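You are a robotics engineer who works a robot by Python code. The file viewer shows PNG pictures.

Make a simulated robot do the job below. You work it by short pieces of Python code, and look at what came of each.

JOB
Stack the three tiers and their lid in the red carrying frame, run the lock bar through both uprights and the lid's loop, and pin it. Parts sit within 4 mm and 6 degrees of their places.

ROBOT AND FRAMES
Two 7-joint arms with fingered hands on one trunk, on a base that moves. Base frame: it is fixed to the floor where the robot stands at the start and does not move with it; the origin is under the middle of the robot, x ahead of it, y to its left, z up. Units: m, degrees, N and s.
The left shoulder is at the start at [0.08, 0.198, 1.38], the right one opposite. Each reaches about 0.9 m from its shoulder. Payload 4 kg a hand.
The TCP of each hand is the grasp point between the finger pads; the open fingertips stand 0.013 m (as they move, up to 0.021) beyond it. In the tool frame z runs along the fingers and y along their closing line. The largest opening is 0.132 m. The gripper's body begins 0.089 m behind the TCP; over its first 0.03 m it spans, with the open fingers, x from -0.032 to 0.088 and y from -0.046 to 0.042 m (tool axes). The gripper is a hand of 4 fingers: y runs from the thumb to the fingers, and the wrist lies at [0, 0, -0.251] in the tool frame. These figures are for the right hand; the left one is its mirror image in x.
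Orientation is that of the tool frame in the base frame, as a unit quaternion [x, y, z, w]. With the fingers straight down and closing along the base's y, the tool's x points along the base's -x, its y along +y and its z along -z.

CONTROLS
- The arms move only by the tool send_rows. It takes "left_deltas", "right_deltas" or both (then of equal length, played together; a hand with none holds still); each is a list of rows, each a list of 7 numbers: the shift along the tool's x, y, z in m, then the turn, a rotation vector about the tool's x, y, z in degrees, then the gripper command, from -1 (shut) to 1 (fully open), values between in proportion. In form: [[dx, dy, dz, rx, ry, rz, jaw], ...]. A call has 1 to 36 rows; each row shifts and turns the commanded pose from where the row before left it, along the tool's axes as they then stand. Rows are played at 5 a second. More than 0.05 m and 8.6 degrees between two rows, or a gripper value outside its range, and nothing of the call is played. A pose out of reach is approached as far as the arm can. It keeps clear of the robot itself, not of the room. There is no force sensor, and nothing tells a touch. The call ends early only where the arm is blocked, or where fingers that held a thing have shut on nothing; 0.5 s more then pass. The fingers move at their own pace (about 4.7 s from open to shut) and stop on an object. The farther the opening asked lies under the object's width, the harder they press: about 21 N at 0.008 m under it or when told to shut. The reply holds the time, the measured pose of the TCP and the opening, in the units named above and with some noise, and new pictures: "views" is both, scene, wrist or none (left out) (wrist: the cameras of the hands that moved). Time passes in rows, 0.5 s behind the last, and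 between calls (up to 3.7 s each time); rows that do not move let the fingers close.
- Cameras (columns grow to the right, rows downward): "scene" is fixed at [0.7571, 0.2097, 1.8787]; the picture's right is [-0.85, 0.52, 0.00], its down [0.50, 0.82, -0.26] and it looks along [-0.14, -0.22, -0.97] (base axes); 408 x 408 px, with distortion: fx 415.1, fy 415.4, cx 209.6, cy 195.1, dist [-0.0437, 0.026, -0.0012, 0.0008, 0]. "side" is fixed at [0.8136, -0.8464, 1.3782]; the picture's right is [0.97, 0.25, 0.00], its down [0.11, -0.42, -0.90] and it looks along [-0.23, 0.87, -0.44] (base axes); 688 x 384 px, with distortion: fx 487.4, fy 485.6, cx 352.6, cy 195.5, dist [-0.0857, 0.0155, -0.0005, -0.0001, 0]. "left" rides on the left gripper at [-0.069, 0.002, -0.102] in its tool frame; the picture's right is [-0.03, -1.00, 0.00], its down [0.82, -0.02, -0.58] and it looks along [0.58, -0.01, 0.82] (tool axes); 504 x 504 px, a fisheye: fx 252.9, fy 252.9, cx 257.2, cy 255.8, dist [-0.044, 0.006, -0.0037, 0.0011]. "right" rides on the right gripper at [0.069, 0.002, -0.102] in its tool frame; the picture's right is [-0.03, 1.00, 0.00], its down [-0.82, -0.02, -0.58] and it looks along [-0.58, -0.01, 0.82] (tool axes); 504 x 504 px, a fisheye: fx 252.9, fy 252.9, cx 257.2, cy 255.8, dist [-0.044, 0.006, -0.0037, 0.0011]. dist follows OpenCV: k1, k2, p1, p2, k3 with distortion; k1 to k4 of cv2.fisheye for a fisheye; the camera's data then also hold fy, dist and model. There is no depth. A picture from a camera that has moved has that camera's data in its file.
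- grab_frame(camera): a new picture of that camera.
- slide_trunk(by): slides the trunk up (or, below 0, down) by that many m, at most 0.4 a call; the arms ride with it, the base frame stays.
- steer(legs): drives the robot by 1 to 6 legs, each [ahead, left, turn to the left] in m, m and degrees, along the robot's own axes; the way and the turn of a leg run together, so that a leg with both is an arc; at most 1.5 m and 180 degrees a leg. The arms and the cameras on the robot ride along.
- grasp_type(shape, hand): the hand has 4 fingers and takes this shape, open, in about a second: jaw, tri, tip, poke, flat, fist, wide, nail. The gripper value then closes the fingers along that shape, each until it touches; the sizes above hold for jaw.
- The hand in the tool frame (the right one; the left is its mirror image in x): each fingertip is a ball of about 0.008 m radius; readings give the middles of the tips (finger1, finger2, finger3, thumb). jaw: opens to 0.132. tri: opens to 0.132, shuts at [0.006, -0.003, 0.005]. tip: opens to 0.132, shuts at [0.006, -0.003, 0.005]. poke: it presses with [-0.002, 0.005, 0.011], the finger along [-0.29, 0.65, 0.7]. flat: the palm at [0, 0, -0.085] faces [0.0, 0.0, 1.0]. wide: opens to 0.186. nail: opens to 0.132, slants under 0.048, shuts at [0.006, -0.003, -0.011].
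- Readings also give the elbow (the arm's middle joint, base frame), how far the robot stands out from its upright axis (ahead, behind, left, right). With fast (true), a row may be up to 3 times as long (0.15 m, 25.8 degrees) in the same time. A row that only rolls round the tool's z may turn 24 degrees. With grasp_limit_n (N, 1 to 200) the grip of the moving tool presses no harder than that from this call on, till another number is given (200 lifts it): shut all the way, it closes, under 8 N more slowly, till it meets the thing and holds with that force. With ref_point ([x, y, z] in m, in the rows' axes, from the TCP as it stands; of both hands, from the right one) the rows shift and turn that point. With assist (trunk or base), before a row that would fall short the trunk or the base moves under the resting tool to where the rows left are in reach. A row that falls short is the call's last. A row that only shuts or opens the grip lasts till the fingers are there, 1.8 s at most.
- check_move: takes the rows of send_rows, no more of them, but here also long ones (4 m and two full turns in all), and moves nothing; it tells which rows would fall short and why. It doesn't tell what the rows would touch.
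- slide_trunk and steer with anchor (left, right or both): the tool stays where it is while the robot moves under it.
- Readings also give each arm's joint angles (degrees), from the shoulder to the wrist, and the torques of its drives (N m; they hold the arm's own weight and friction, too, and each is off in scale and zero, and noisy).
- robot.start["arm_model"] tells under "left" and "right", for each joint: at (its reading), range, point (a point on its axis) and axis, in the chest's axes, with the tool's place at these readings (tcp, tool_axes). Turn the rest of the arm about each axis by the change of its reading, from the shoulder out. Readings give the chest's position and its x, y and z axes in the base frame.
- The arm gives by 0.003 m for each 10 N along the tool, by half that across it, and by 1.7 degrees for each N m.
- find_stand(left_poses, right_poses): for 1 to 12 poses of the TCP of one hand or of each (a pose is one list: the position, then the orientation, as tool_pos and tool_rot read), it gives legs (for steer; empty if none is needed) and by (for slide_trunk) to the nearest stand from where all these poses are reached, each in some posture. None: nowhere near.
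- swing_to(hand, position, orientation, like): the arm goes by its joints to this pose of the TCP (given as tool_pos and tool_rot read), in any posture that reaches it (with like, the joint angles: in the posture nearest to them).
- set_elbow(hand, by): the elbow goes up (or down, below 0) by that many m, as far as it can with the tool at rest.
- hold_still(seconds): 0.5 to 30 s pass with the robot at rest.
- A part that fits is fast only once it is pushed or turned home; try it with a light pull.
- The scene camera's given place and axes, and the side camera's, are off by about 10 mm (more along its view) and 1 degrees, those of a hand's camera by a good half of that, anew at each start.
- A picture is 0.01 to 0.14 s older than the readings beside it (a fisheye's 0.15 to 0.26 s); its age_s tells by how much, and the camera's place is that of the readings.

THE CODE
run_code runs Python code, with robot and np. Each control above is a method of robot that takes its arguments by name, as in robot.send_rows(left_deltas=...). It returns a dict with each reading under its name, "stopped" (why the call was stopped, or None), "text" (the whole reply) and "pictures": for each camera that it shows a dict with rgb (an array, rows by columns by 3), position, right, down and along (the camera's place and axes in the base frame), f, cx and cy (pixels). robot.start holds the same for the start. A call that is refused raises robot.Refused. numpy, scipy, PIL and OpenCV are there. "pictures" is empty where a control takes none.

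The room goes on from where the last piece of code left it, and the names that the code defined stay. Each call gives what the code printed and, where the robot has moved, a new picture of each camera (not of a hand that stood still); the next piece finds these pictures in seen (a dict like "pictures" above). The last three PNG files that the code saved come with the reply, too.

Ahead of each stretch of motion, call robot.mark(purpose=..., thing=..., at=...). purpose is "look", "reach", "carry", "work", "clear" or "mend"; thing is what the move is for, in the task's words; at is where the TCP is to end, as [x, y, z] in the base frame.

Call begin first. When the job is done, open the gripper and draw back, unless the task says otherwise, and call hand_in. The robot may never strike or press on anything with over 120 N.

Request:
begin()

```text
The code runs in /workdir/runs/start0.
time_s: 0.0
left_tool_pos: [0.3035, 0.0931, 0.9865]
left_tool_rot: [0.0, 1.0, 0.0, 0.0]
left_opening: 0.1318
left_shape: jaw
left_fingertips: [[-0.0182, 0.0742, 0.0046], [0.018, 0.0738, 0.005], [0.0187, -0.073, 0.005], [-0.0186, -0.0733, 0.005]]
left_joint angles: [-25.1, -58.1, 79.7, 92.2, 117.4, 150.9, -127.4]
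left_joint torques: [-0.62, 1.22, 12.54, 8.84, 0.03, 0.03, 0.02]
left_elbow: [0.0392, 0.2155, 1.1453]
right_tool_pos: [0.38, -0.2562, 0.9877]
right_tool_rot: [0.0, 1.0, 0.0, 0.0]
right_opening: 0.1318
right_shape: jaw
right_fingertips: [[0.0175, 0.0751, 0.0051], [-0.0177, 0.0737, 0.0054], [-0.0178, -0.0741, 0.0052], [0.0177, -0.0742, 0.0049]]
right_joint angles: [11.2, -39.6, 73.8, 83.0, 109.0, 160.4, 7.8]
right_joint torques: [-0.07, 4.11, 12.48, 4.35, -0.06, -0.03, -0.06]
right_elbow: [0.0985, -0.1999, 1.1333]
trunk travel left (down, up): [-0.789, 0.051]
robot x, y, heading: [0.0034, 0.002, -0.2]
stands out: [0.431, 0.275, 0.332, 0.34]
chest position: [0.001, -0.0004, 1.3795]
chest axes: [[1.0, 0.0, -0.0008], [0.0, 1.0, 0.0002], [0.0008, -0.0002, 1.0]]
at 0 s; pictures: scene, right, left, side
```

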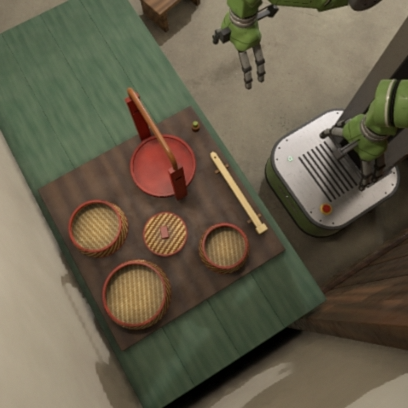

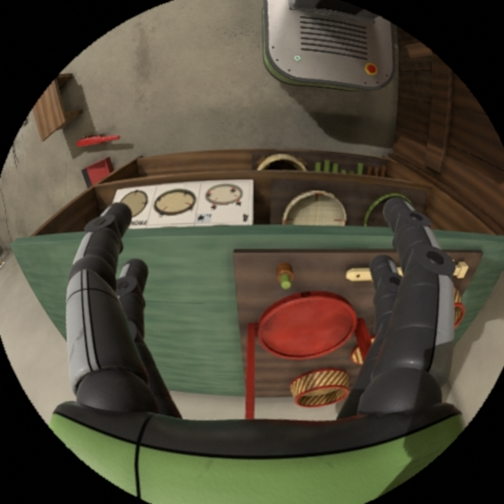

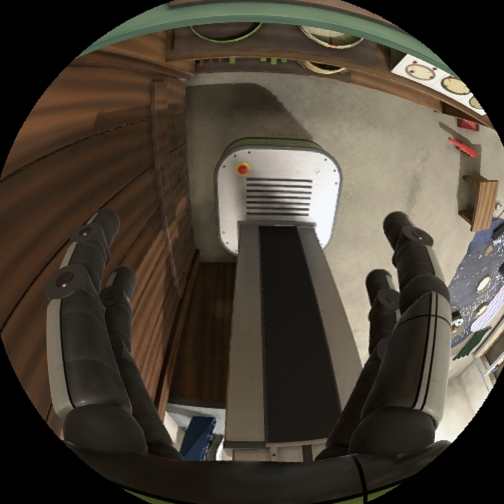

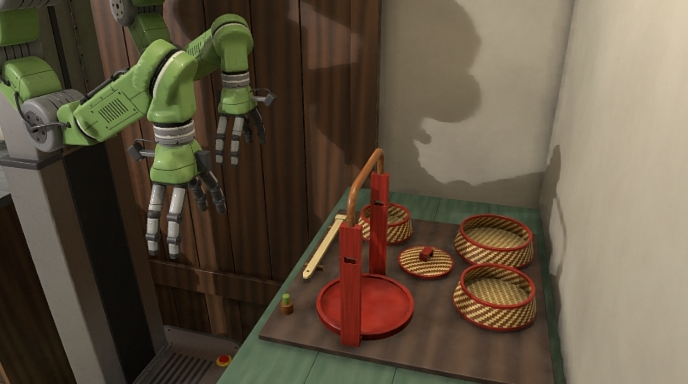

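```python
import cv2, os
from PIL import Image
print(os.getcwd())
S=robot.start
print(S.keys())
for k,v in S['pictures'].items():
    print(k,{a:(b if a!='rgb' else b.shape) for a,b in v.items()})
print(S['arm_model'])
def up(pic,name,box=None,s=3):
    im=pic['rgb'] if isinstance(pic,dict) else pic
    if box is not None: im=im[box[1]:box[3],box[0]:box[2]]
    im=cv2.resize(im,None,fx=s,fy=s,interpolation=cv2.INTER_CUBIC)
    Image.fromarray(im).save(name)
up(S['pictures']['scene'],'a.png',(30,70,310,360),4)
up(S['pictures']['side'],'b.png',(250,130,570,384),4)
up(S['pictures']['right'],'c.png',(220,230,490,430),4)
```

```text
/workdir/runs/start0
dict_keys(['stopped', 'text', 'time_s', 'left_tool_pos', 'left_tool_rot', 'left_opening', 'left_shape', 'left_fingertips', 'left_joint angles', 'left_joint torques', 'left_elbow', 'right_tool_pos', 'right_tool_rot', 'right_opening', 'right_shape', 'right_fingertips', 'right_joint angles', 'right_joint torques', 'right_elbow', 'trunk travel left (down, up)', 'robot x, y, heading', 'stands out', 'chest position', 'chest axes', 'pictures', 'arm_model'])
scene {'position': array([0.7571, 0.2097, 1.8787]), 'right': array([-0.8536,  0.5209,  0.    ]), 'down': array([ 0.5031,  0.8244, -0.2592]), 'along': array([-0.135 , -0.2212, -0.9658]), 'f': 415.1, 'cx': 209.6, 'cy': 195.1, 'fy': 415.4, 'dist': array([-0.0437,  0.026 , -0.0012,  0.0008,  0.    ]), 'model': 'radial', 'age_s': 0.104, 'rgb': (408, 408, 3)}
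right {'position': array([ 0.3105, -0.2545,  1.0871]), 'right': array([2.450e-02, 9.997e-01, 4.000e-04]), 'down': array([ 0.8173, -0.0203,  0.5759]), 'along': array([ 0.5758, -0.0139, -0.8175]), 'f': 252.9, 'cx': 257.2, 'cy': 255.8, 'fy': 252.9, 'dist': array([-0.044 ,  0.006 , -0.0037,  0.0011]), 'model': 'fisheye', 'age_s': 0.183, 'rgb': (504, 504, 3)}
left {'position': array([0.374 , 0.0963, 1.0881]), 'right': array([ 2.490e-02, -9.997e-01, -9.000e-04]), 'down': array([-0.8157, -0.0209,  0.5781]), 'along': array([-0.5779, -0.0137, -0.816 ]), 'f': 252.9, 'cx': 257.2, 'cy': 255.8, 'fy': 252.9, 'dist': array([-0.044 ,  0.006 , -0.0037,  0.0011]), 'model': 'fisheye', 'age_s': 0.157, 'rgb': (504, 504, 3)}
side {'position': array([ 0.8136, -0.8464,  1.3782]), 'right': array([0.9674, 0.2532, 0.    ]), 'down': array([ 0.1104, -0.4217, -0.9   ]), 'along': array([-0.2279,  0.8707, -0.4359]), 'f': 487.4, 'cx': 352.6, 'cy': 195.5, 'fy': 485.6, 'dist': array([-0.0857,  0.0155, -0.0005, -0.0001,  0.    ]), 'model': 'radial', 'age_s': 0.112, 'rgb': (384, 688, 3)}
{'left': {'at': [-25.12, -58.06, 79.72, 92.22, 117.44, 150.87, -127.43], 'range': [[-107.0, 107.0], [-66.0, 124.0], [-26.0, 95.0], [2.0, 147.0], [-164.0, 164.0], [-164.0, 164.0], [-172.0, 172.0]], 'point': [[0.0788, 0.1978, 0.1002], [0.0789, 0.1978, 0.0002], [-0.05, 0.2583, -0.0888], [0.0365, 0.2177, -0.2315], [0.1306, 0.1736, -0.2248], [0.3023, 0.0931, -0.1407], [0.3023, 0.0931, -0.2107]], 'axis': [[-0.0008, 0.0002, 1.0], [-0.4244, -0.9055, -0.0002], [-0.4244, -0.9055, -0.0002], [-0.4244, -0.9055, -0.0002], [-0.8276, 0.388, -0.4056], [-0.5268, 0.6876, 0.4997], [-0.0008, 0.0001, 1.0]], 'slides': [False, False, False, False, False, False, False], 'tcp': [0.3025, 0.0931, -0.392], 'tool_axes': [[-1.0, -0.0001, -0.0008], [-0.0001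, 1.0, -0.0001], [0.0008, -0.0001, -1.0]]}, 'right': {'at': [11.2, -39.55, 73.75, 82.96, 109.02, 160.45, 7.81], 'range': [[-107.0, 107.0], [-66.0, 124.0], [-26.0, 95.0], [2.0, 147.0], [-164.0, 164.0], [-164.0, 164.0], [-172.0, 172.0]], 'point': [[0.0788, -0.1973, 0.1003], [0.0789, -0.1973, 0.0002], [-0.0259, -0.1765, -0.1293], [0.096, -0.2007, -0.2479], [0.1974, -0.2207, -0.2353], [0.3784, -0.2566, -0.1404], [0.3784, -0.2566, -0.2104]], 'axis': [[0.0008, -0.0002, -1.0], [-0.1943, -0.9809, 0.0], [-0.1943, -0.9809, 0.0], [-0.1943, -0.9809, 0.0], [0.8724, -0.1728, 0.4572], [0.8583, 0.1176, -0.4994], [0.0009, -0.0001, -1.0]], 'slides': [False, False, False, False, False, False, False], 'tcp': [0.3786, -0.2566, -0.3918], 'tool_axes': [[-1.0, 0.0001, -0.0009], [0.0001, 1.0, -0.0001], [0.0009, -0.0001, -1.0]]}}
at 0 s; pictures: a.png, b.png, c.png
```

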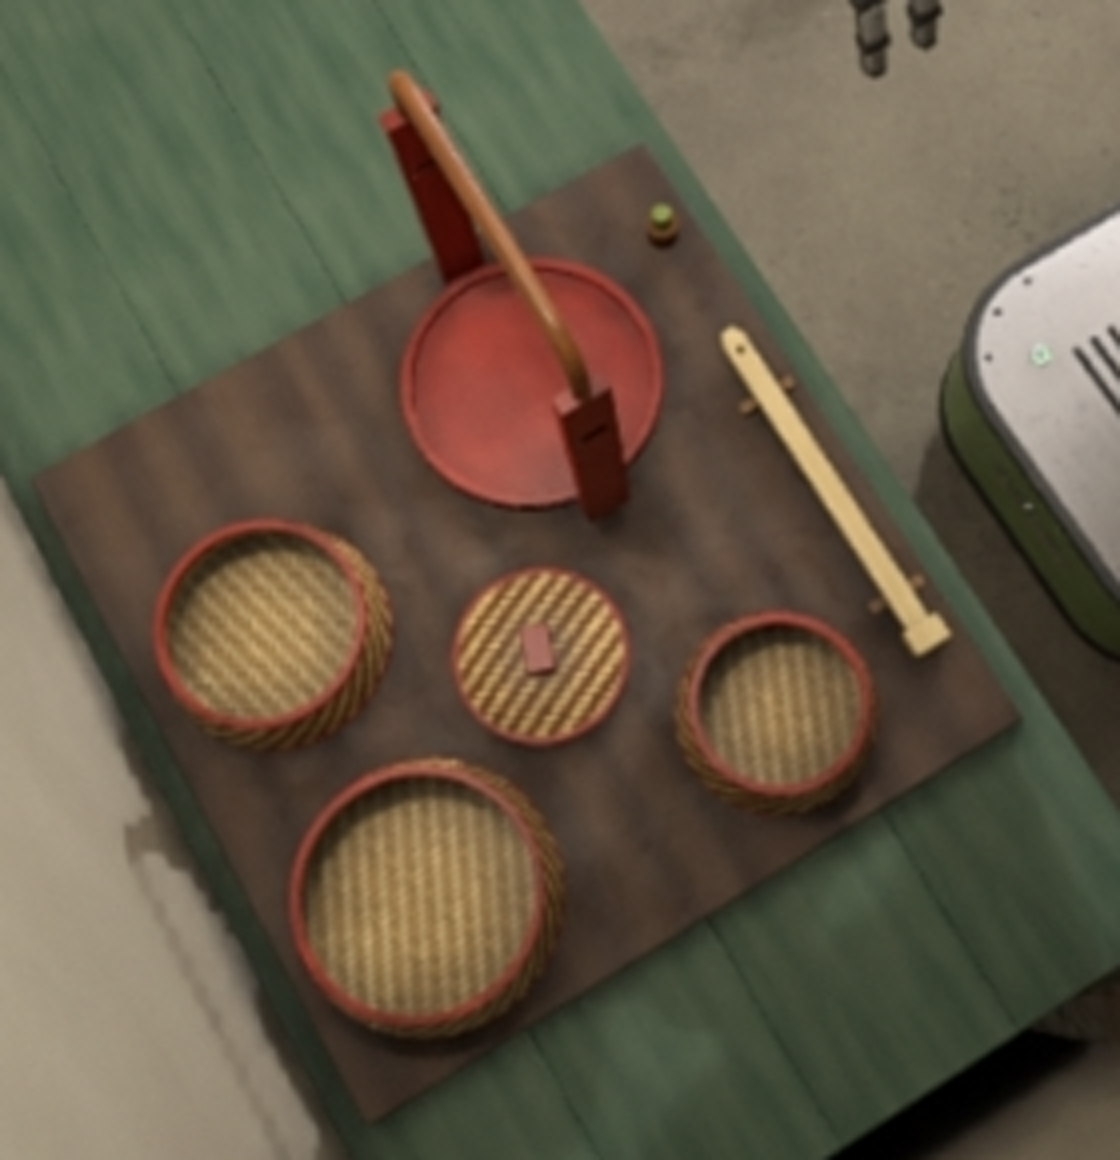

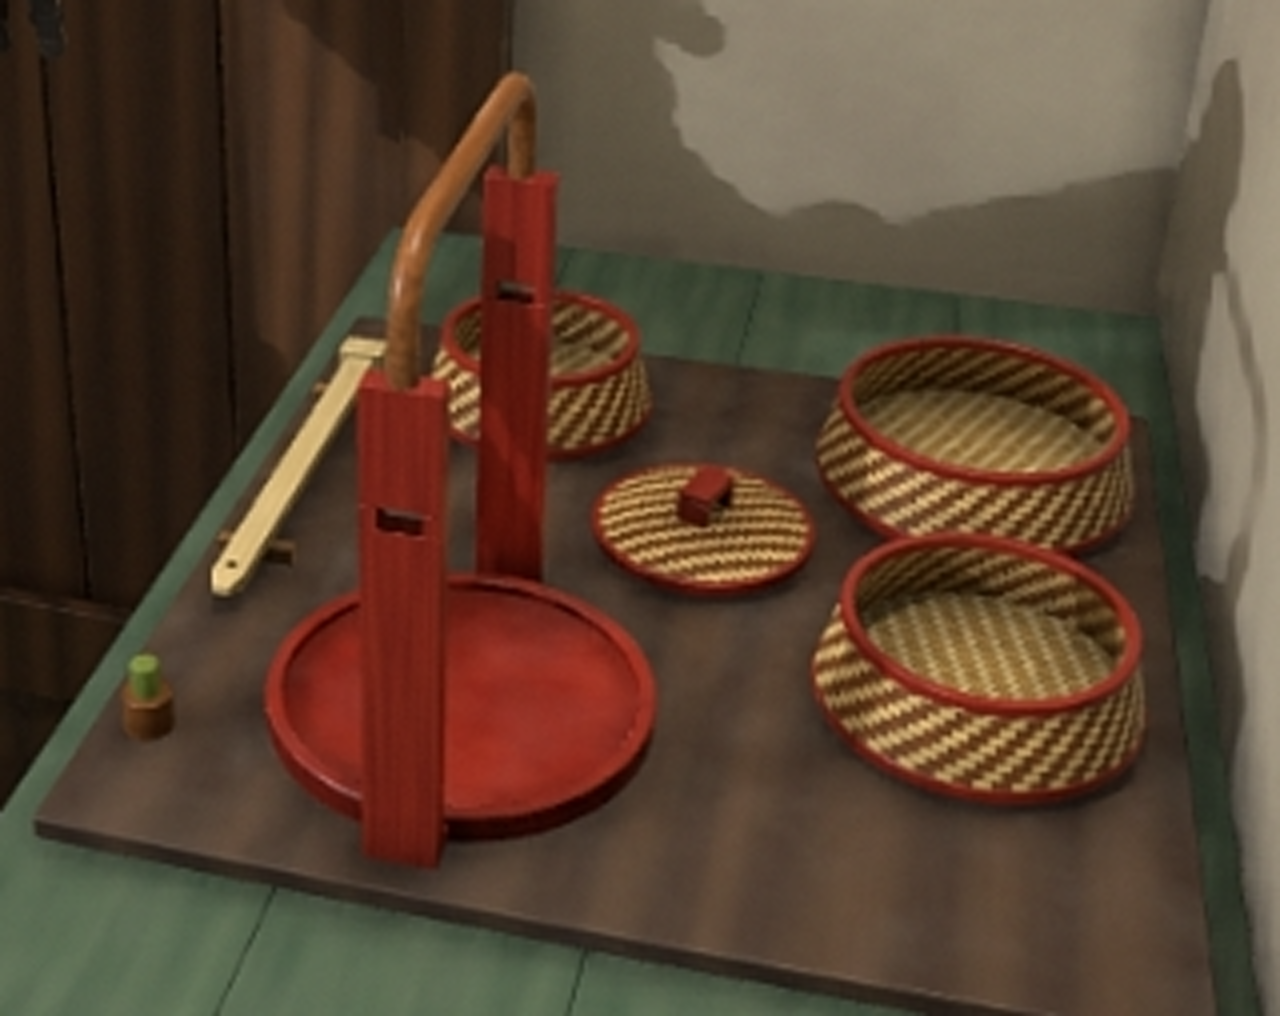

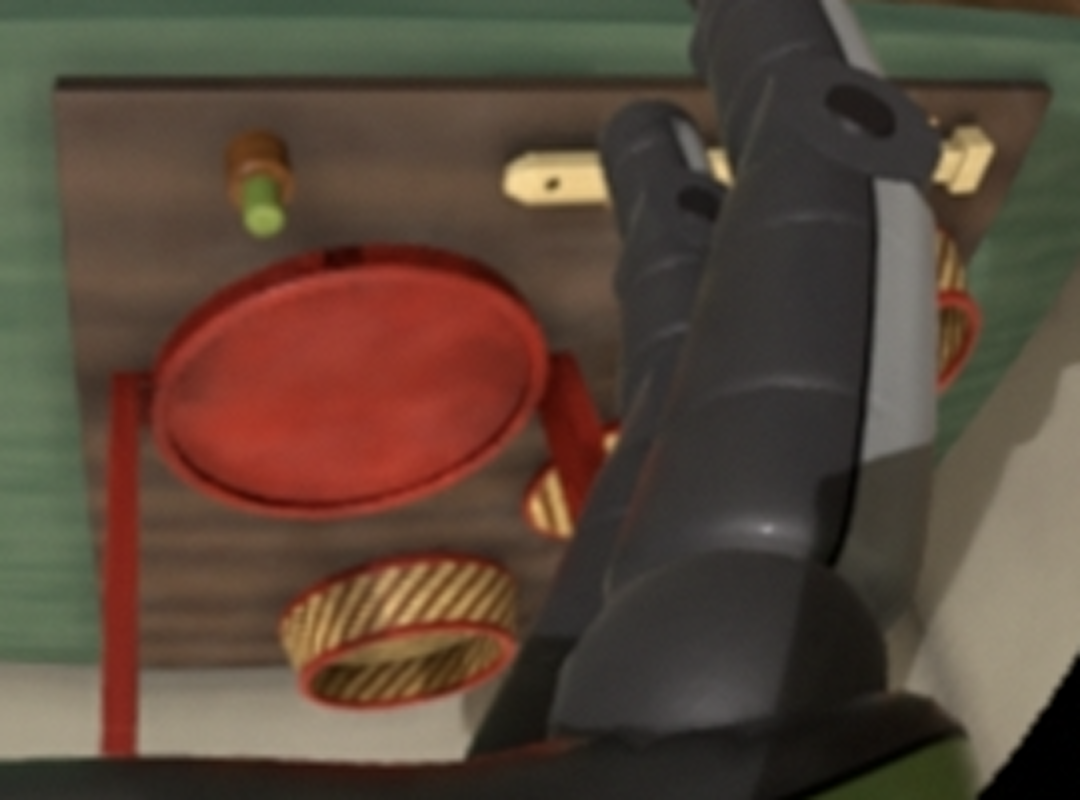

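```python
from scipy.spatial.transform import Rotation as Rot
from scipy.optimize import least_squares
np.set_printoptions(precision=4,suppress=True,linewidth=160)
def camR(c):
    R=np.array([c['right'],c['down'],c['along']],float)
    u,_,vt=np.linalg.svd(R); return u@vt
def proj(c,P):
    P=np.atleast_2d(np.array(P,float)); X=(P-c['position'])@camR(c).T
    d=c['dist']
    if c['model']=='fisheye':
        r=np.hypot(X[:,0],X[:,1]); th=np.arctan2(r,X[:,2])
        td=th*(1+d[0]*th**2+d[1]*th**4+d[2]*th**6+d[3]*th**8)
        x=X[:,0]/np.maximum(r,1e-12)*td; y=X[:,1]/np.maximum(r,1e-12)*td
    else:
        a=X[:,0]/X[:,2]; b=X[:,1]/X[:,2]; r2=a*a+b*b
        k=1+d[0]*r2+d[1]*r2**2+d[4]*r2**3
        x=a*k+2*d[2]*a*b+d[3]*(r2+2*a*a); y=b*k+d[2]*(r2+2*b*b)+2*d[3]*a*b
    return np.stack([c['f']*x+c['cx'],c['fy']*y+c['cy']],1)
def ray(c,uv):
    uv=np.atleast_2d(np.array(uv,float)); d=c['dist']
    x=(uv[:,0]-c['cx'])/c['f']; y=(uv[:,1]-c['cy'])/c['fy']
    if c['model']=='fisheye':
        td=np.hypot(x,y); th=td.copy()
        for _ in range(30): th=td/(1+d[0]*th**2+d[1]*th**4+d[2]*th**6+d[3]*th**8)
        s=np.sin(th)/np.maximum(td,1e-12); D=np.stack([x*s,y*s,np.cos(th)],1)
    else:
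        a=x.copy(); b=y.copy()
        for _ in range(30):
            r2=a*a+b*b; k=1+d[0]*r2+d[1]*r2**2+d[4]*r2**3
            a,b=(x-2*d[2]*a*b-d[3]*(r2+2*a*a))/k,(y-d[2]*(r2+2*b*b)-2*d[3]*a*b)/k
        D=np.stack([a,b,np.ones_like(a)],1); D/=np.linalg.norm(D,axis=1)[:,None]
    return D@camR(c)
def onz(c,uv,z):
    D=ray(c,uv); t=(z-c['position'][2])/D[:,2]; return c['position']+D*t[:,None]
def tri(obs):
    A=np.zeros((3,3)); b=np.zeros(3)
    for c,uv in obs:
        d=ray(c,uv)[0]; M=np.eye(3)-np.outer(d,d); A+=M; b+=M@c['position']
    P=np.linalg.solve(A,b)
    return P,[ (proj(c,P)[0]-uv).round(1) for c,uv in obs]
def avg(cam,n=8):
    ps=[robot.grab_frame(camera=cam)['pictures'][cam] for _ in range(n)]
    p=dict(ps[-1]); p['rgb']=np.clip(np.mean([q['rgb'].astype(float) for q in ps],0)+.5,0,255).astype(np.uint8)
    for k in ['position','right','down','along']: p[k]=np.mean([q[k] for q in ps],0)
    return p
r=robot.grab_frame(camera='scene'); print(r.keys(), r['text'])
P0={k:avg(k,8) for k in ['scene','side','right','left']}
def grid(pic,name,box,s,step=10,pts=None,gamma=1.0):
    im=pic['rgb'] if isinstance(pic,dict) else pic
    im=im[box[1]:box[3],box[0]:box[2]]
    if gamma!=1: im=(255*(im/255.)**gamma).astype(np.uint8)
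    im=cv2.resize(im,None,fx=s,fy=s,interpolation=cv2.INTER_CUBIC).copy()
    if step:
      for u in range((box[0]+step-1)//step*step,box[2],step):
        x=int((u-box[0]+.5)*s); cv2.line(im,(x,0),(x,8),(0,255,255),1); cv2.putText(im,str(u),(x-12,20),0,.4,(0,255,255),1)
        for v in range((box[1]+step-1)//step*step,box[3],step):
            y=int((v-box[1]+.5)*s); cv2.circle(im,(x,y),1,(0,255,255),-1)
      for v in range((box[1]+step-1)//step*step,box[3],step):
        y=int((v-box[1]+.5)*s); cv2.putText(im,str(v),(0,y+4),0,.4,(0,255,255),1)
    if pts is not None:
        for p in pts:
            if np.all(np.isfinite(p)) and abs(p[0])<5000 and abs(p[1])<5000: cv2.circle(im,(int(round((p[0]-box[0]+.5)*s-.5)),int(round((p[1]-box[1]+.5)*s-.5))),1,(0,255,0),-1)
    Image.fromarray(im).save(name)
    return im
grid(P0['scene'],'a.png',(115,80,280,245),7,gamma=.7)
grid(P0['side'],'b.png',(255,140,425,360),6,gamma=.7)
grid(P0['side'],'c.png',(385,200,565,345),7,gamma=.7)
```

```text
dict_keys(['stopped', 'text', 'taken', 'pictures']) taken
at 0 s; pictures: a.png, b.png, c.png
```

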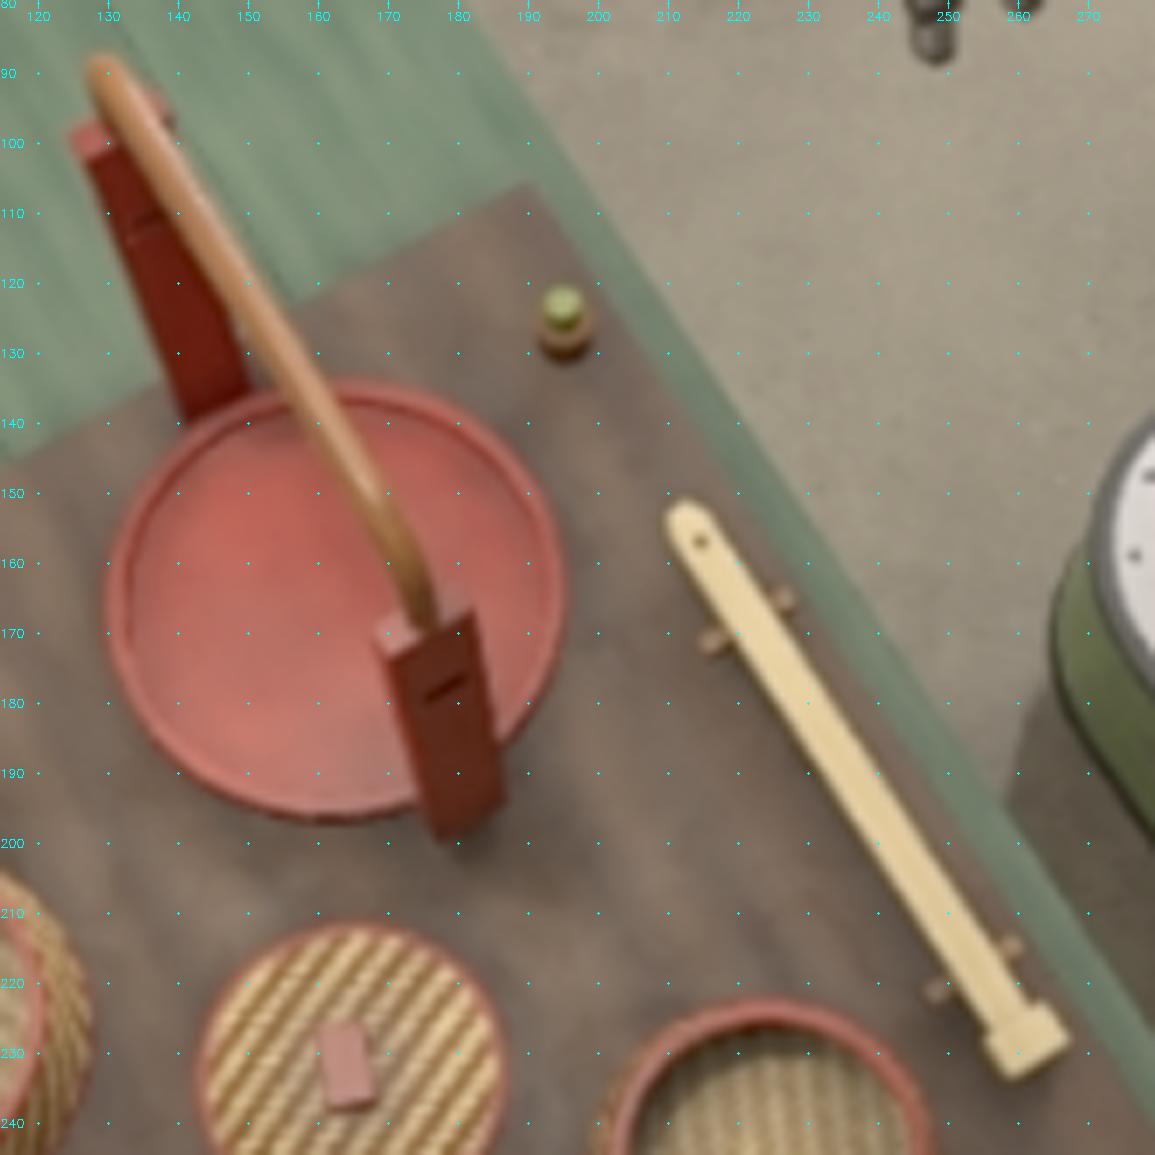

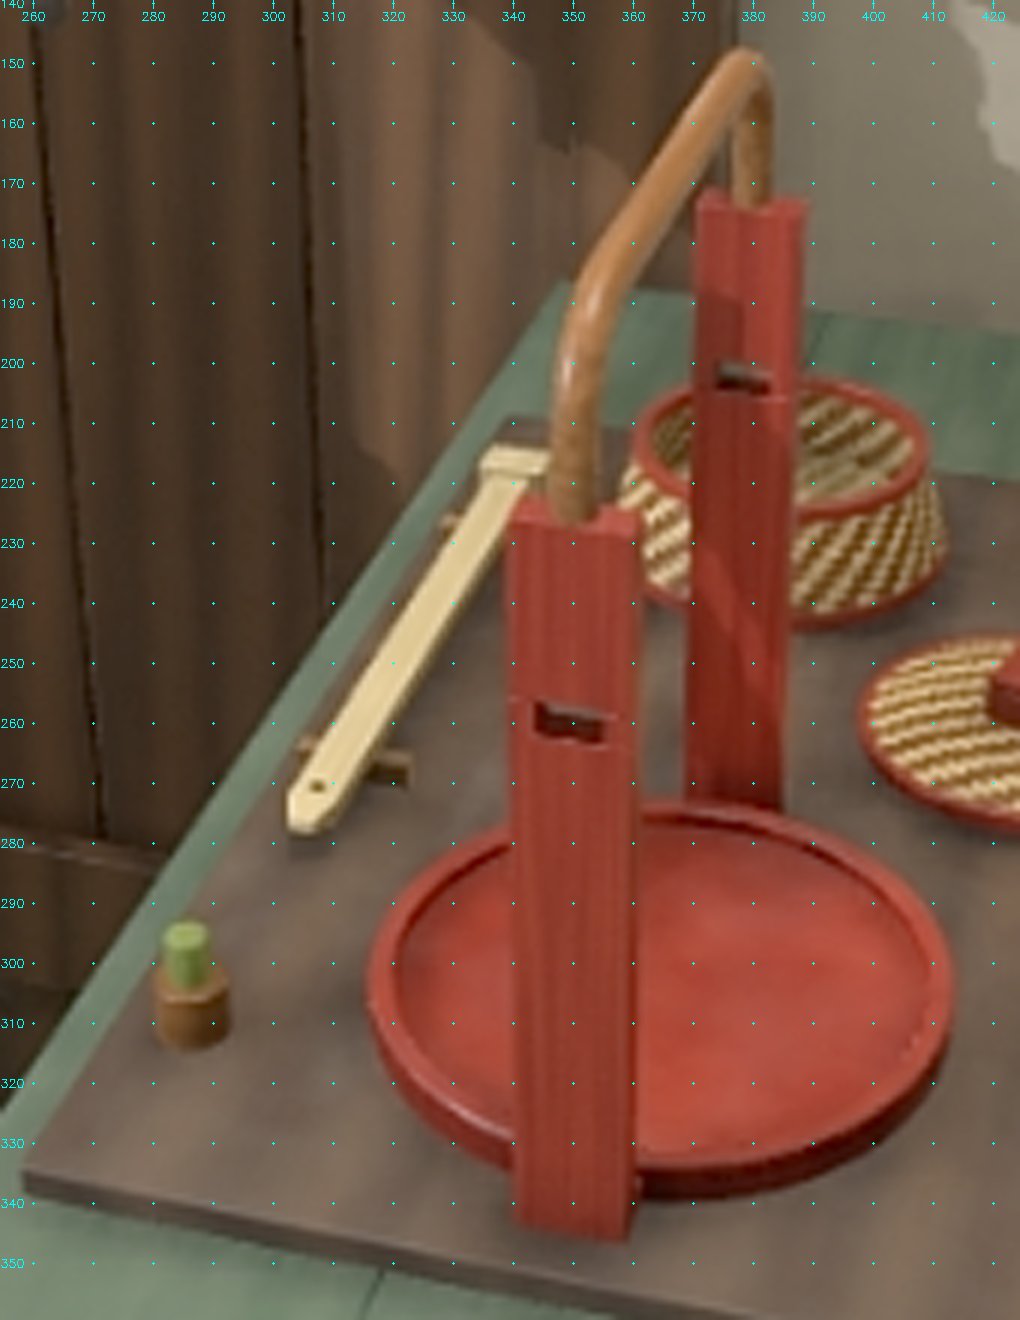

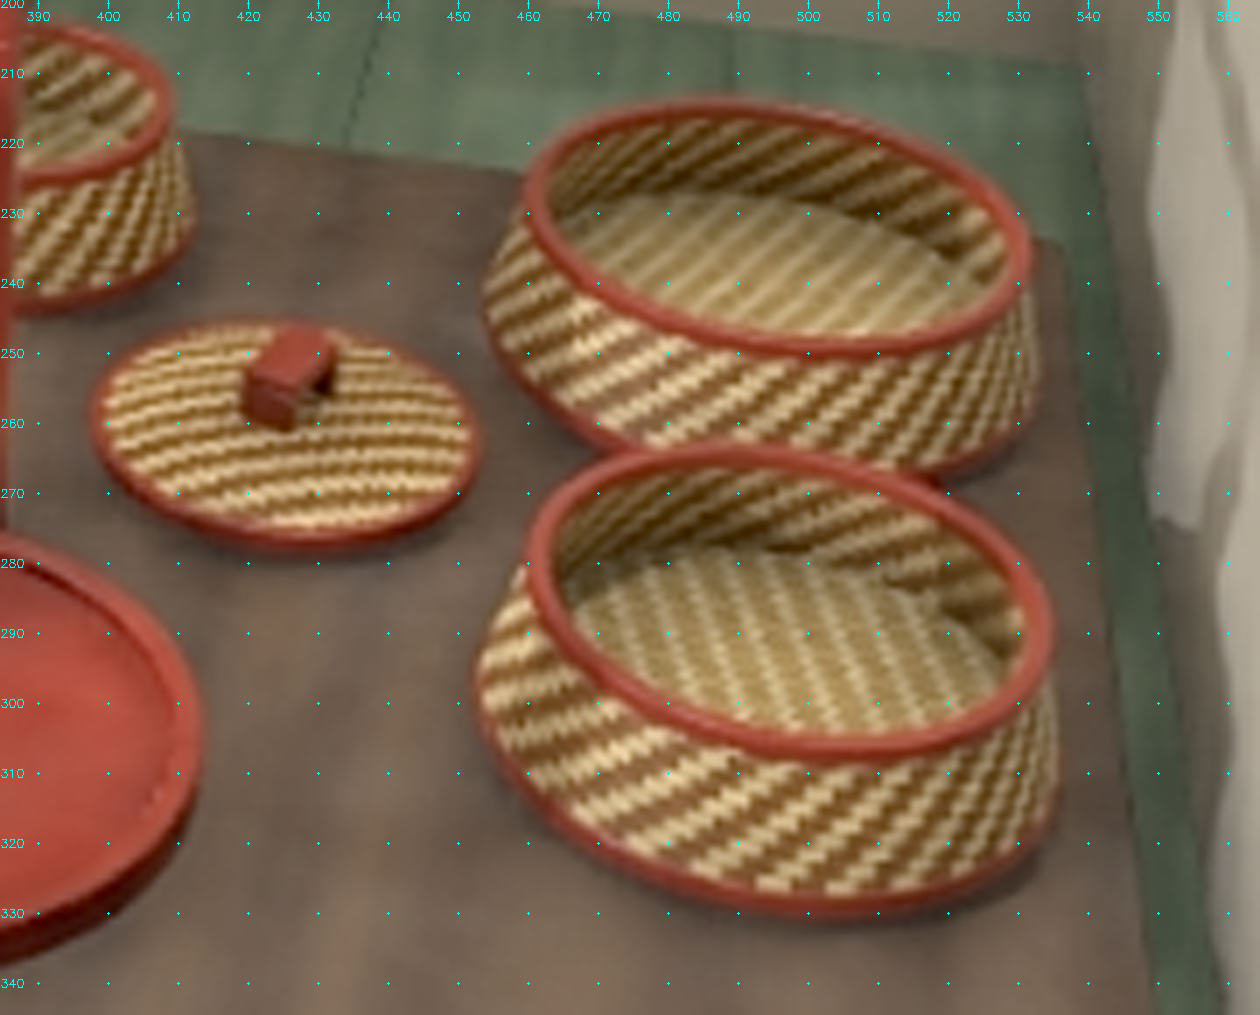

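```python
def tips(r,h):
    R=Rot.from_quat(r[h+'_tool_rot']).as_matrix()
    return np.array(r[h+'_tool_pos'])+np.array(r[h+'_fingertips'])@R.T
T=np.vstack([tips(S,'right'),tips(S,'left')])
print(T); print(proj(P0['scene'],T)); print(proj(P0['side'],T))
grid(P0['scene'],'a.png',(200,0,408,200),6,pts=proj(P0['scene'],T),gamma=.6)
grid(P0['side'],'b.png',(120,80,290,270),6,pts=proj(P0['side'],T),gamma=.6)
grid(P0['right'],'c.png',(225,240,490,425),5,gamma=.7)
```

```text
[[ 0.3625 -0.1811  0.9826]
 [ 0.3977 -0.1825  0.9823]
 [ 0.3978 -0.3303  0.9825]
 [ 0.3623 -0.3304  0.9828]
 [ 0.3217  0.1673  0.9819]
 [ 0.2855  0.1669  0.9815]
 [ 0.2848  0.0201  0.9815]
 [ 0.3221  0.0198  0.9815]]
[[264.4843  76.2242]
 [252.0083  82.5597]
 [219.8012  37.5674]
 [231.7899  31.1418]
 [364.1813 185.4834]
 [376.6641 177.4289]
 [339.0565 126.3675]
 [326.137  133.8956]]
[[201.0347 209.9568]
 [218.4342 212.8518]
 [170.354  257.3697]
 [150.0605 253.7913]
 [261.4367 143.6542]
 [247.6615 142.6339]
 [217.6227 164.7635]
 [233.0877 166.4364]]
at 0 s; pictures: a.png, b.png, c.png
```

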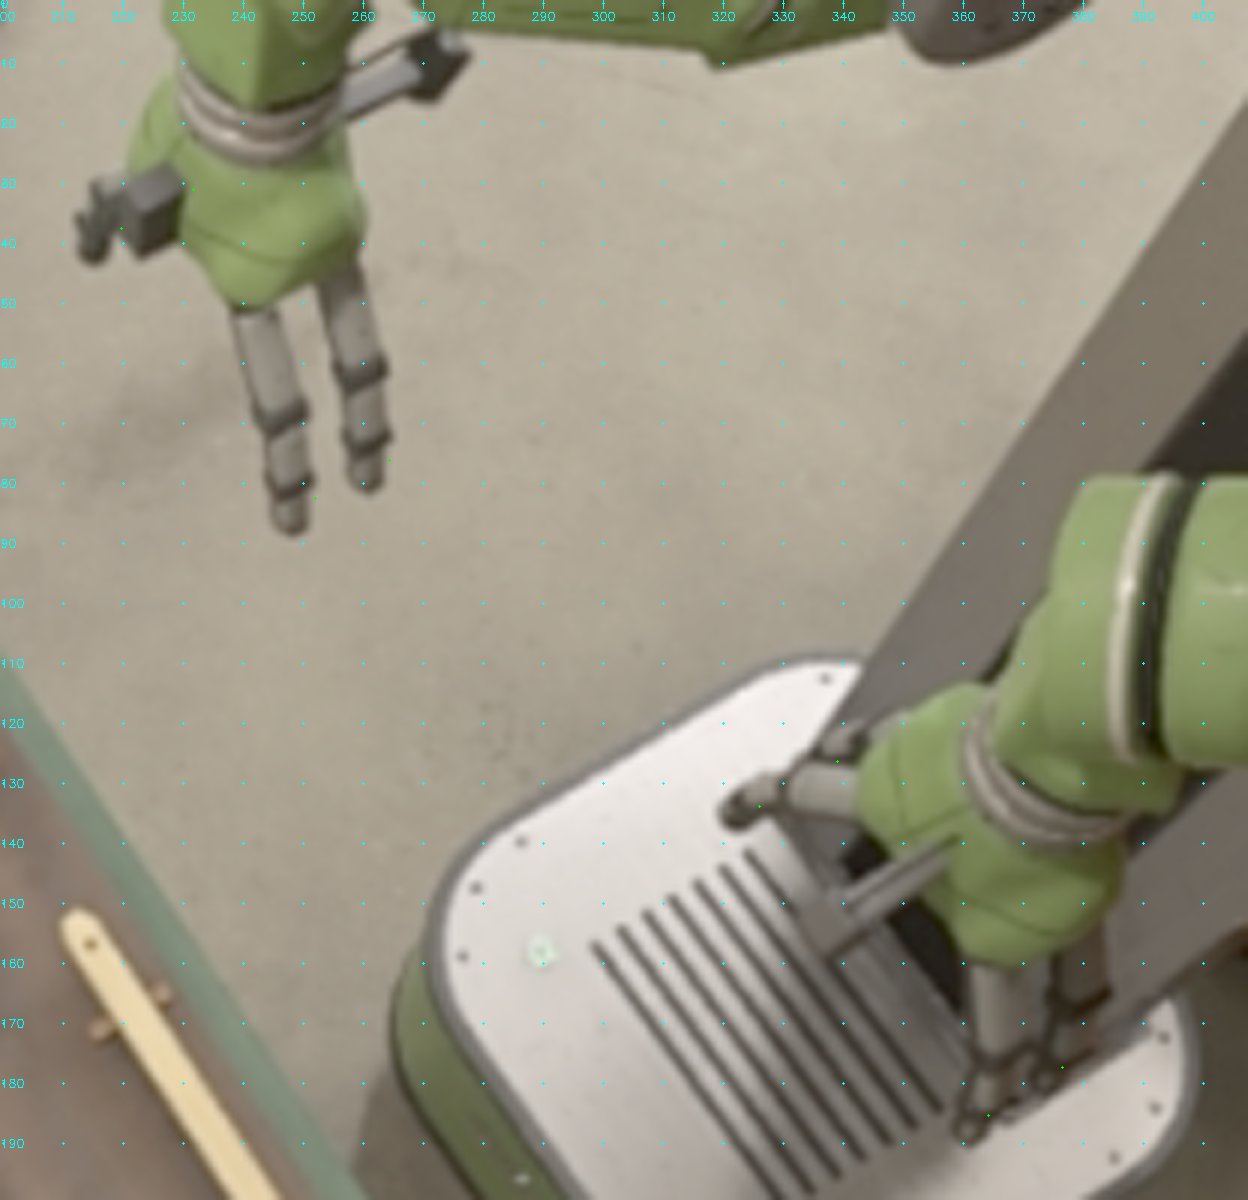

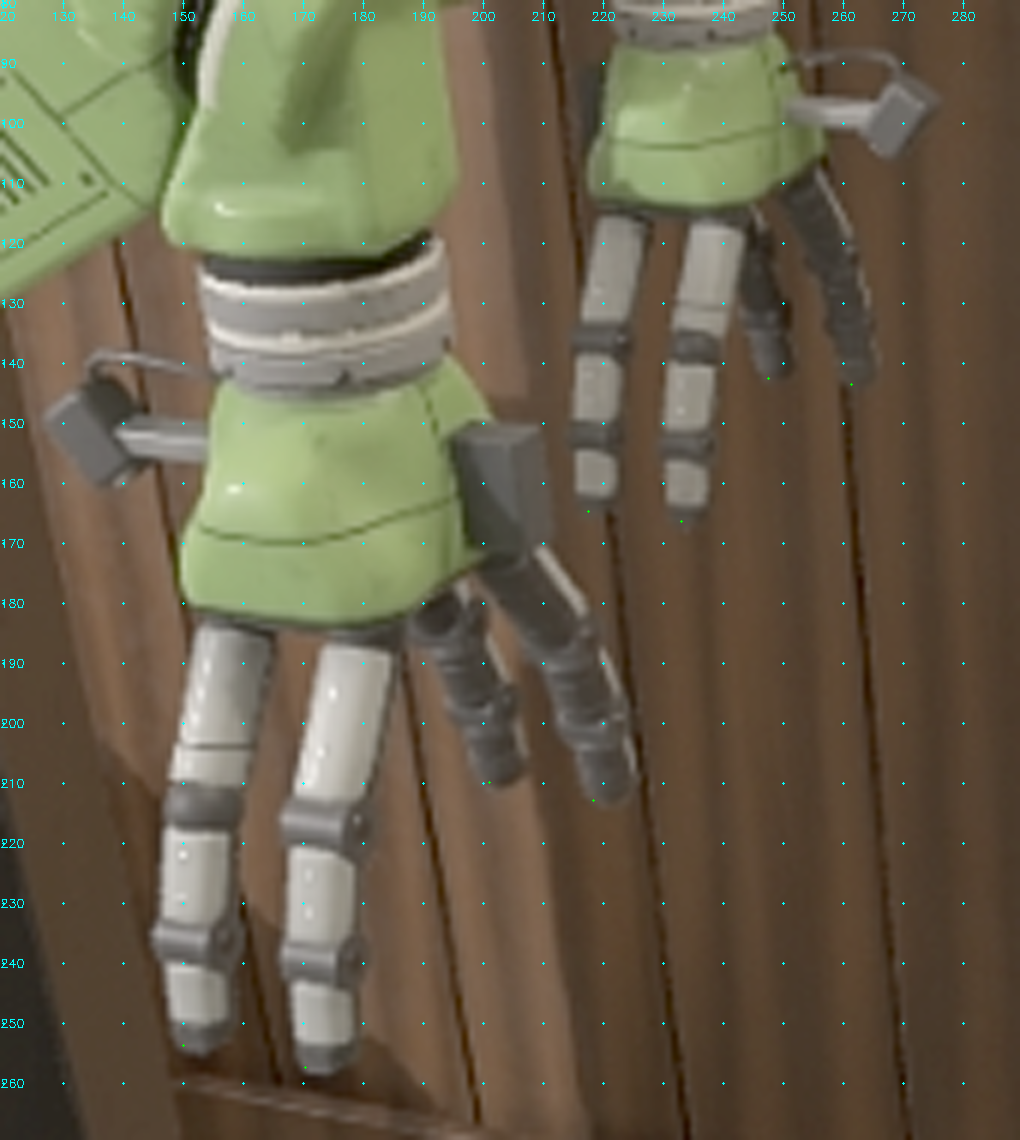

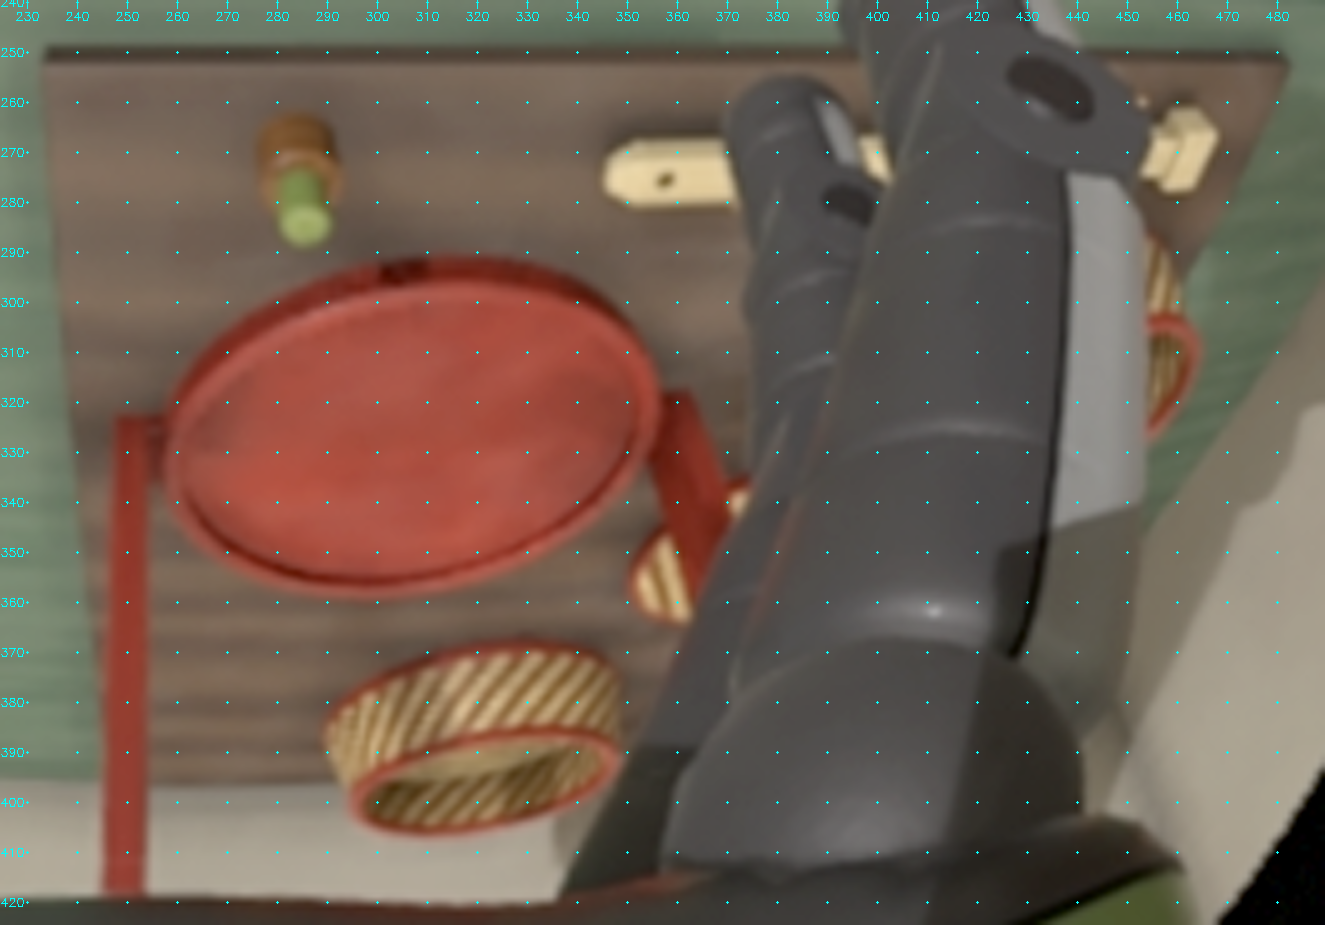

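```python
grid(P0['scene'],'a.png',(30,175,200,360),7,gamma=.7)
grid(P0['scene'],'b.png',(135,200,300,300),7,gamma=.7)
```

```text
at 0 s; pictures: a.png, b.png
```

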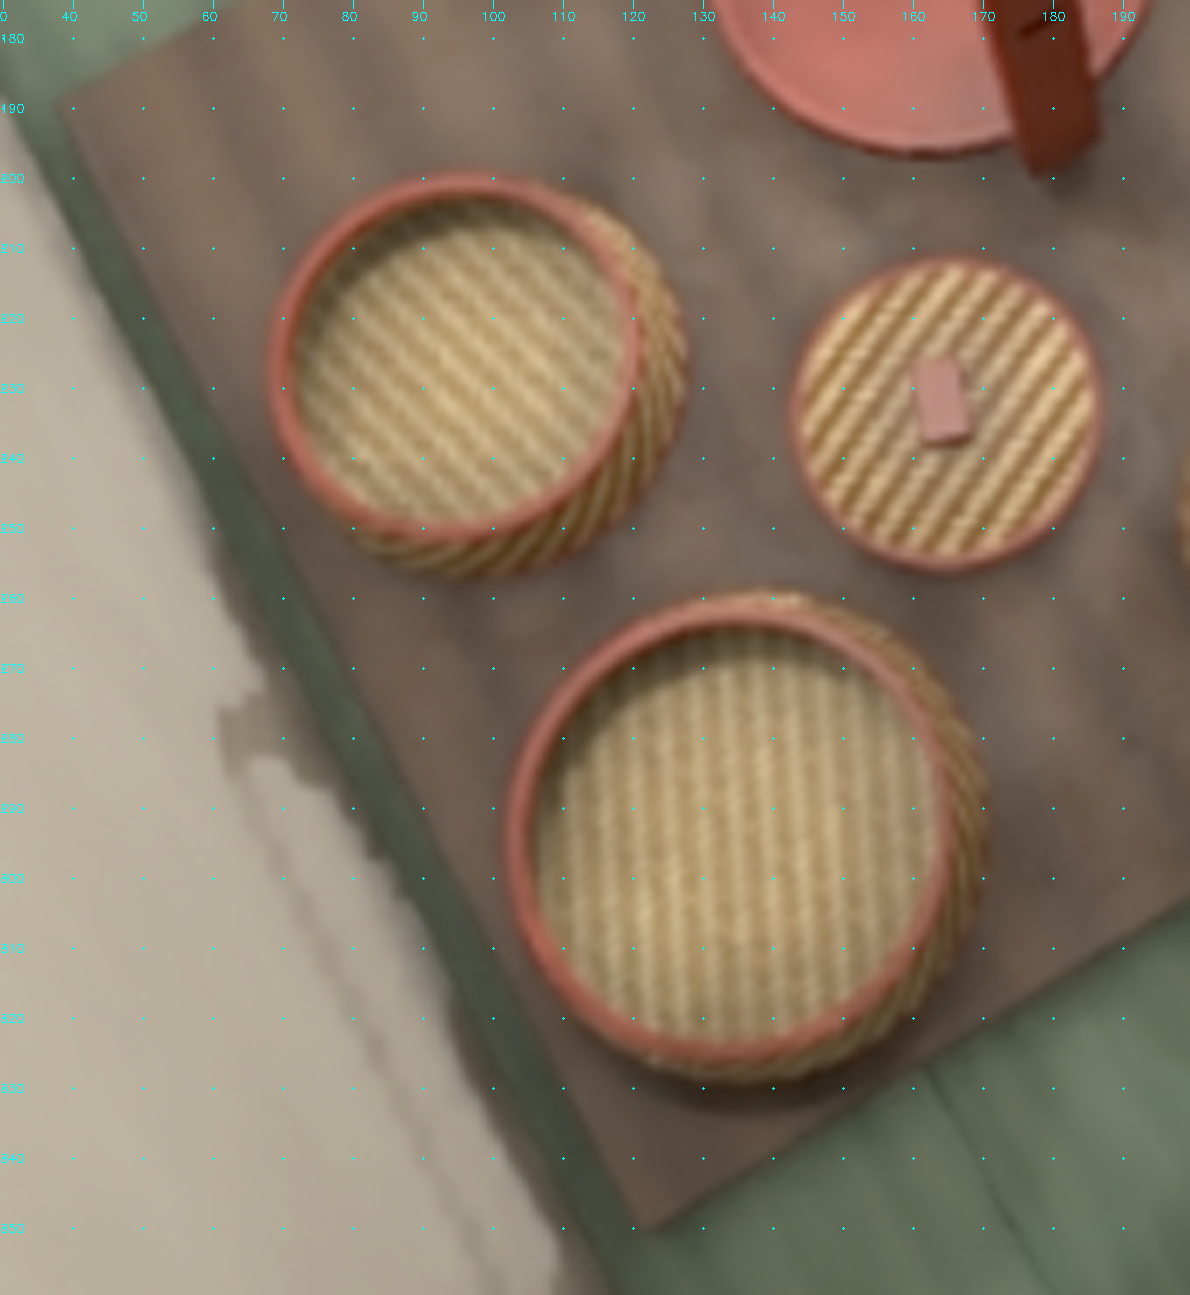

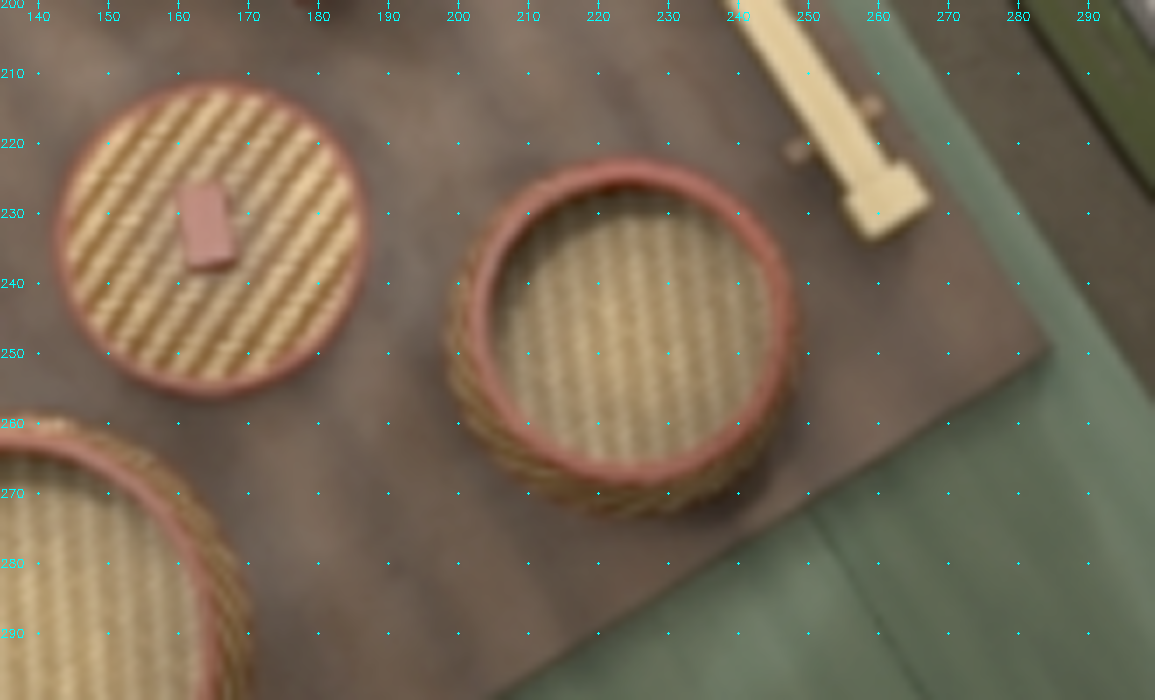

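```python
def adj(c,p):
    c=dict(c); R=camR(c)@Rot.from_rotvec(p[3:6]).as_matrix().T
    c['position']=np.array(c['position'])+p[:3]; c['right'],c['down'],c['along']=R; return c
def adjl(c,p): # correction in camera's own axes
    c=dict(c); R0=camR(c); R=Rot.from_rotvec(p[3:6]).as_matrix()@R0
    c['position']=np.array(c['position'])+np.array(p[:3])@R0; c['right'],c['down'],c['along']=R; return c
known=[('scene',T[0],(260.5,78.7)),('scene',T[1],(248,85.5)),('scene',T[2],(215,40.5)),('scene',T[4],(361,187.5)),('scene',T[5],(373.5,179)),('scene',T[7],(322.3,135)),
('side',T[0],(202.3,206.6)),('side',T[1],(220.8,209.3)),('side',T[2],(173.2,254)),('side',T[3],(152.4,250.4)),('side',T[4],(262.3,140.4)),('side',T[5],(248.3,139.5)),('side',T[6],(218.8,161.3)),('side',T[7],(234,163.2))]
feat={'pin':{'scene':(195,122.8),'side':(285.5,295.4),'right':(285.5,284.3)},
'hole':{'scene':(214.6,156.8),'side':(307.3,270.4),'right':(357.6,275.5)},
'bNR':{'scene':(190.3,105.5),'side':(258,334.5),'right':(233,252)},
'bNL':{'scene':(284.5,249),'side':(339,208.5),'right':(482.5,252.5)},
'bFL':{'scene':(122,350),'side':(536.5,234)},
'loop':{'scene':(164,231.5),'side':(425.8,250.7)},
'head':{'scene':(261.2,228),'side':(340.8,215.3),'right':(462.5,271)},
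'uRtopfar':{'scene':(124.2,98.5),'side':(361.3,228.3)},
'uLtopfar':{'scene':(168,169.5),'side':(388.3,175.6)},
}
names=list(feat)
def cams(x): return {k:adjl(P0[k],x[6*i:6*i+6]) for i,k in enumerate(['scene','side','right'])}
def res(x):
    C=cams(x); r=[]
    for i,s in enumerate([1,1,.55]):
        r+=list(x[6*i:6*i+3]/(np.array([.007,.007,.012])*s))+list(x[6*i+3:6*i+6]/(np.radians(.7)*s))
    for k,P,uv in known: r+=list((proj(C[k],P)[0]-uv)/.6)
    X=x[18:].reshape(-1,3)
    for n,P in zip(names,X):
        for k,uv in feat[n].items(): r+=list((proj(C[k],P)[0]-uv)/.5)
    r+=[(X[2,2]-X[3,2])/.0005,(X[2,2]-X[4,2])/.0005,(X[7,2]-X[8,2])/.0005]
    return np.array(r)
x0=np.r_[np.zeros(18),np.concatenate([tri([(P0[k],uv) for k,uv in feat[n].items()])[0] for n in names])]
print(x0[18:].reshape(-1,3))
sol=least_squares(res,x0); x=sol.x
print(sol.cost, x[:18].reshape(3,6))
for n,P in zip(names,x[18:].reshape(-1,3)): print(n,P)
print(res(x).round(1))
C=cams(x); CAL={'scene':x[:6],'side':x[6:12],'right':x[12:18],'left':np.zeros(6)}
```

```text
[[ 0.5324 -0.2199  0.8482]
 [ 0.5353 -0.1141  0.8314]
 [ 0.507  -0.2878  0.8115]
 [ 0.5118  0.1883  0.8127]
 [ 0.9867  0.1881  0.8162]
 [ 0.753  -0.005   0.852 ]
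 [ 0.5373  0.1135  0.8348]
 [ 0.6815 -0.2734  1.0416]
 [ 0.6814 -0.0776  1.0395]]
9.609229302209272 [[-0.0024  0.0008  0.0054 -0.0085 -0.0106 -0.0089]
 [-0.0055 -0.0012 -0.0052  0.0073 -0.0042  0.003 ]
 [ 0.0015  0.0026 -0.0006  0.0027 -0.0037  0.0044]]
pin [ 0.5273 -0.2207  0.8494]
hole [ 0.5306 -0.1156  0.8325]
bNR [ 0.5018 -0.2885  0.8123]
bNL [0.5085 0.186  0.8123]
bFL [0.9823 0.1802 0.8123]
loop [ 0.7471 -0.0095  0.8472]
head [0.5335 0.1113 0.8347]
uRtopfar [ 0.674  -0.2753  1.0374]
uLtopfar [ 0.6755 -0.0806  1.037 ]
[-0.3  0.1  0.5 -0.7 -0.9 -0.7 -0.8 -0.2 -0.4  0.6 -0.3  0.2  0.4  0.7 -0.1  0.4 -0.6  0.7 -0.6  0.  -0.4 -0.6  0.  -0.2  0.2 -0.4 -0.1  0.1  0.2  1.5  0.8
 -0.  -1.1  0.4 -0.4 -0.4  0.4 -0.4 -0.3  0.2  0.1 -0.1 -0.2  0.3  0.2  0.   0.  -0.2  0.1  0.1  0.1 -0.   0.2 -0.2  0.5 -0.4 -0.3 -0.3  0.5 -0.2 -0.1  0.2
  0.1  0.4 -0.1 -0.2  0.5 -0.2 -0.  -0.4 -0.4  0.2 -0.4  0.1  0.7 -0.5  0.6  0.1  0.2  0.1 -0.3  0.6  0.3  0.4  0.1  0.9 -0.3  0.8 -0.5 -0.4 -0.1 -1.2 -0.1
 -0.   0.7]
at 0 s; pictures: none, as the robot has not moved
```

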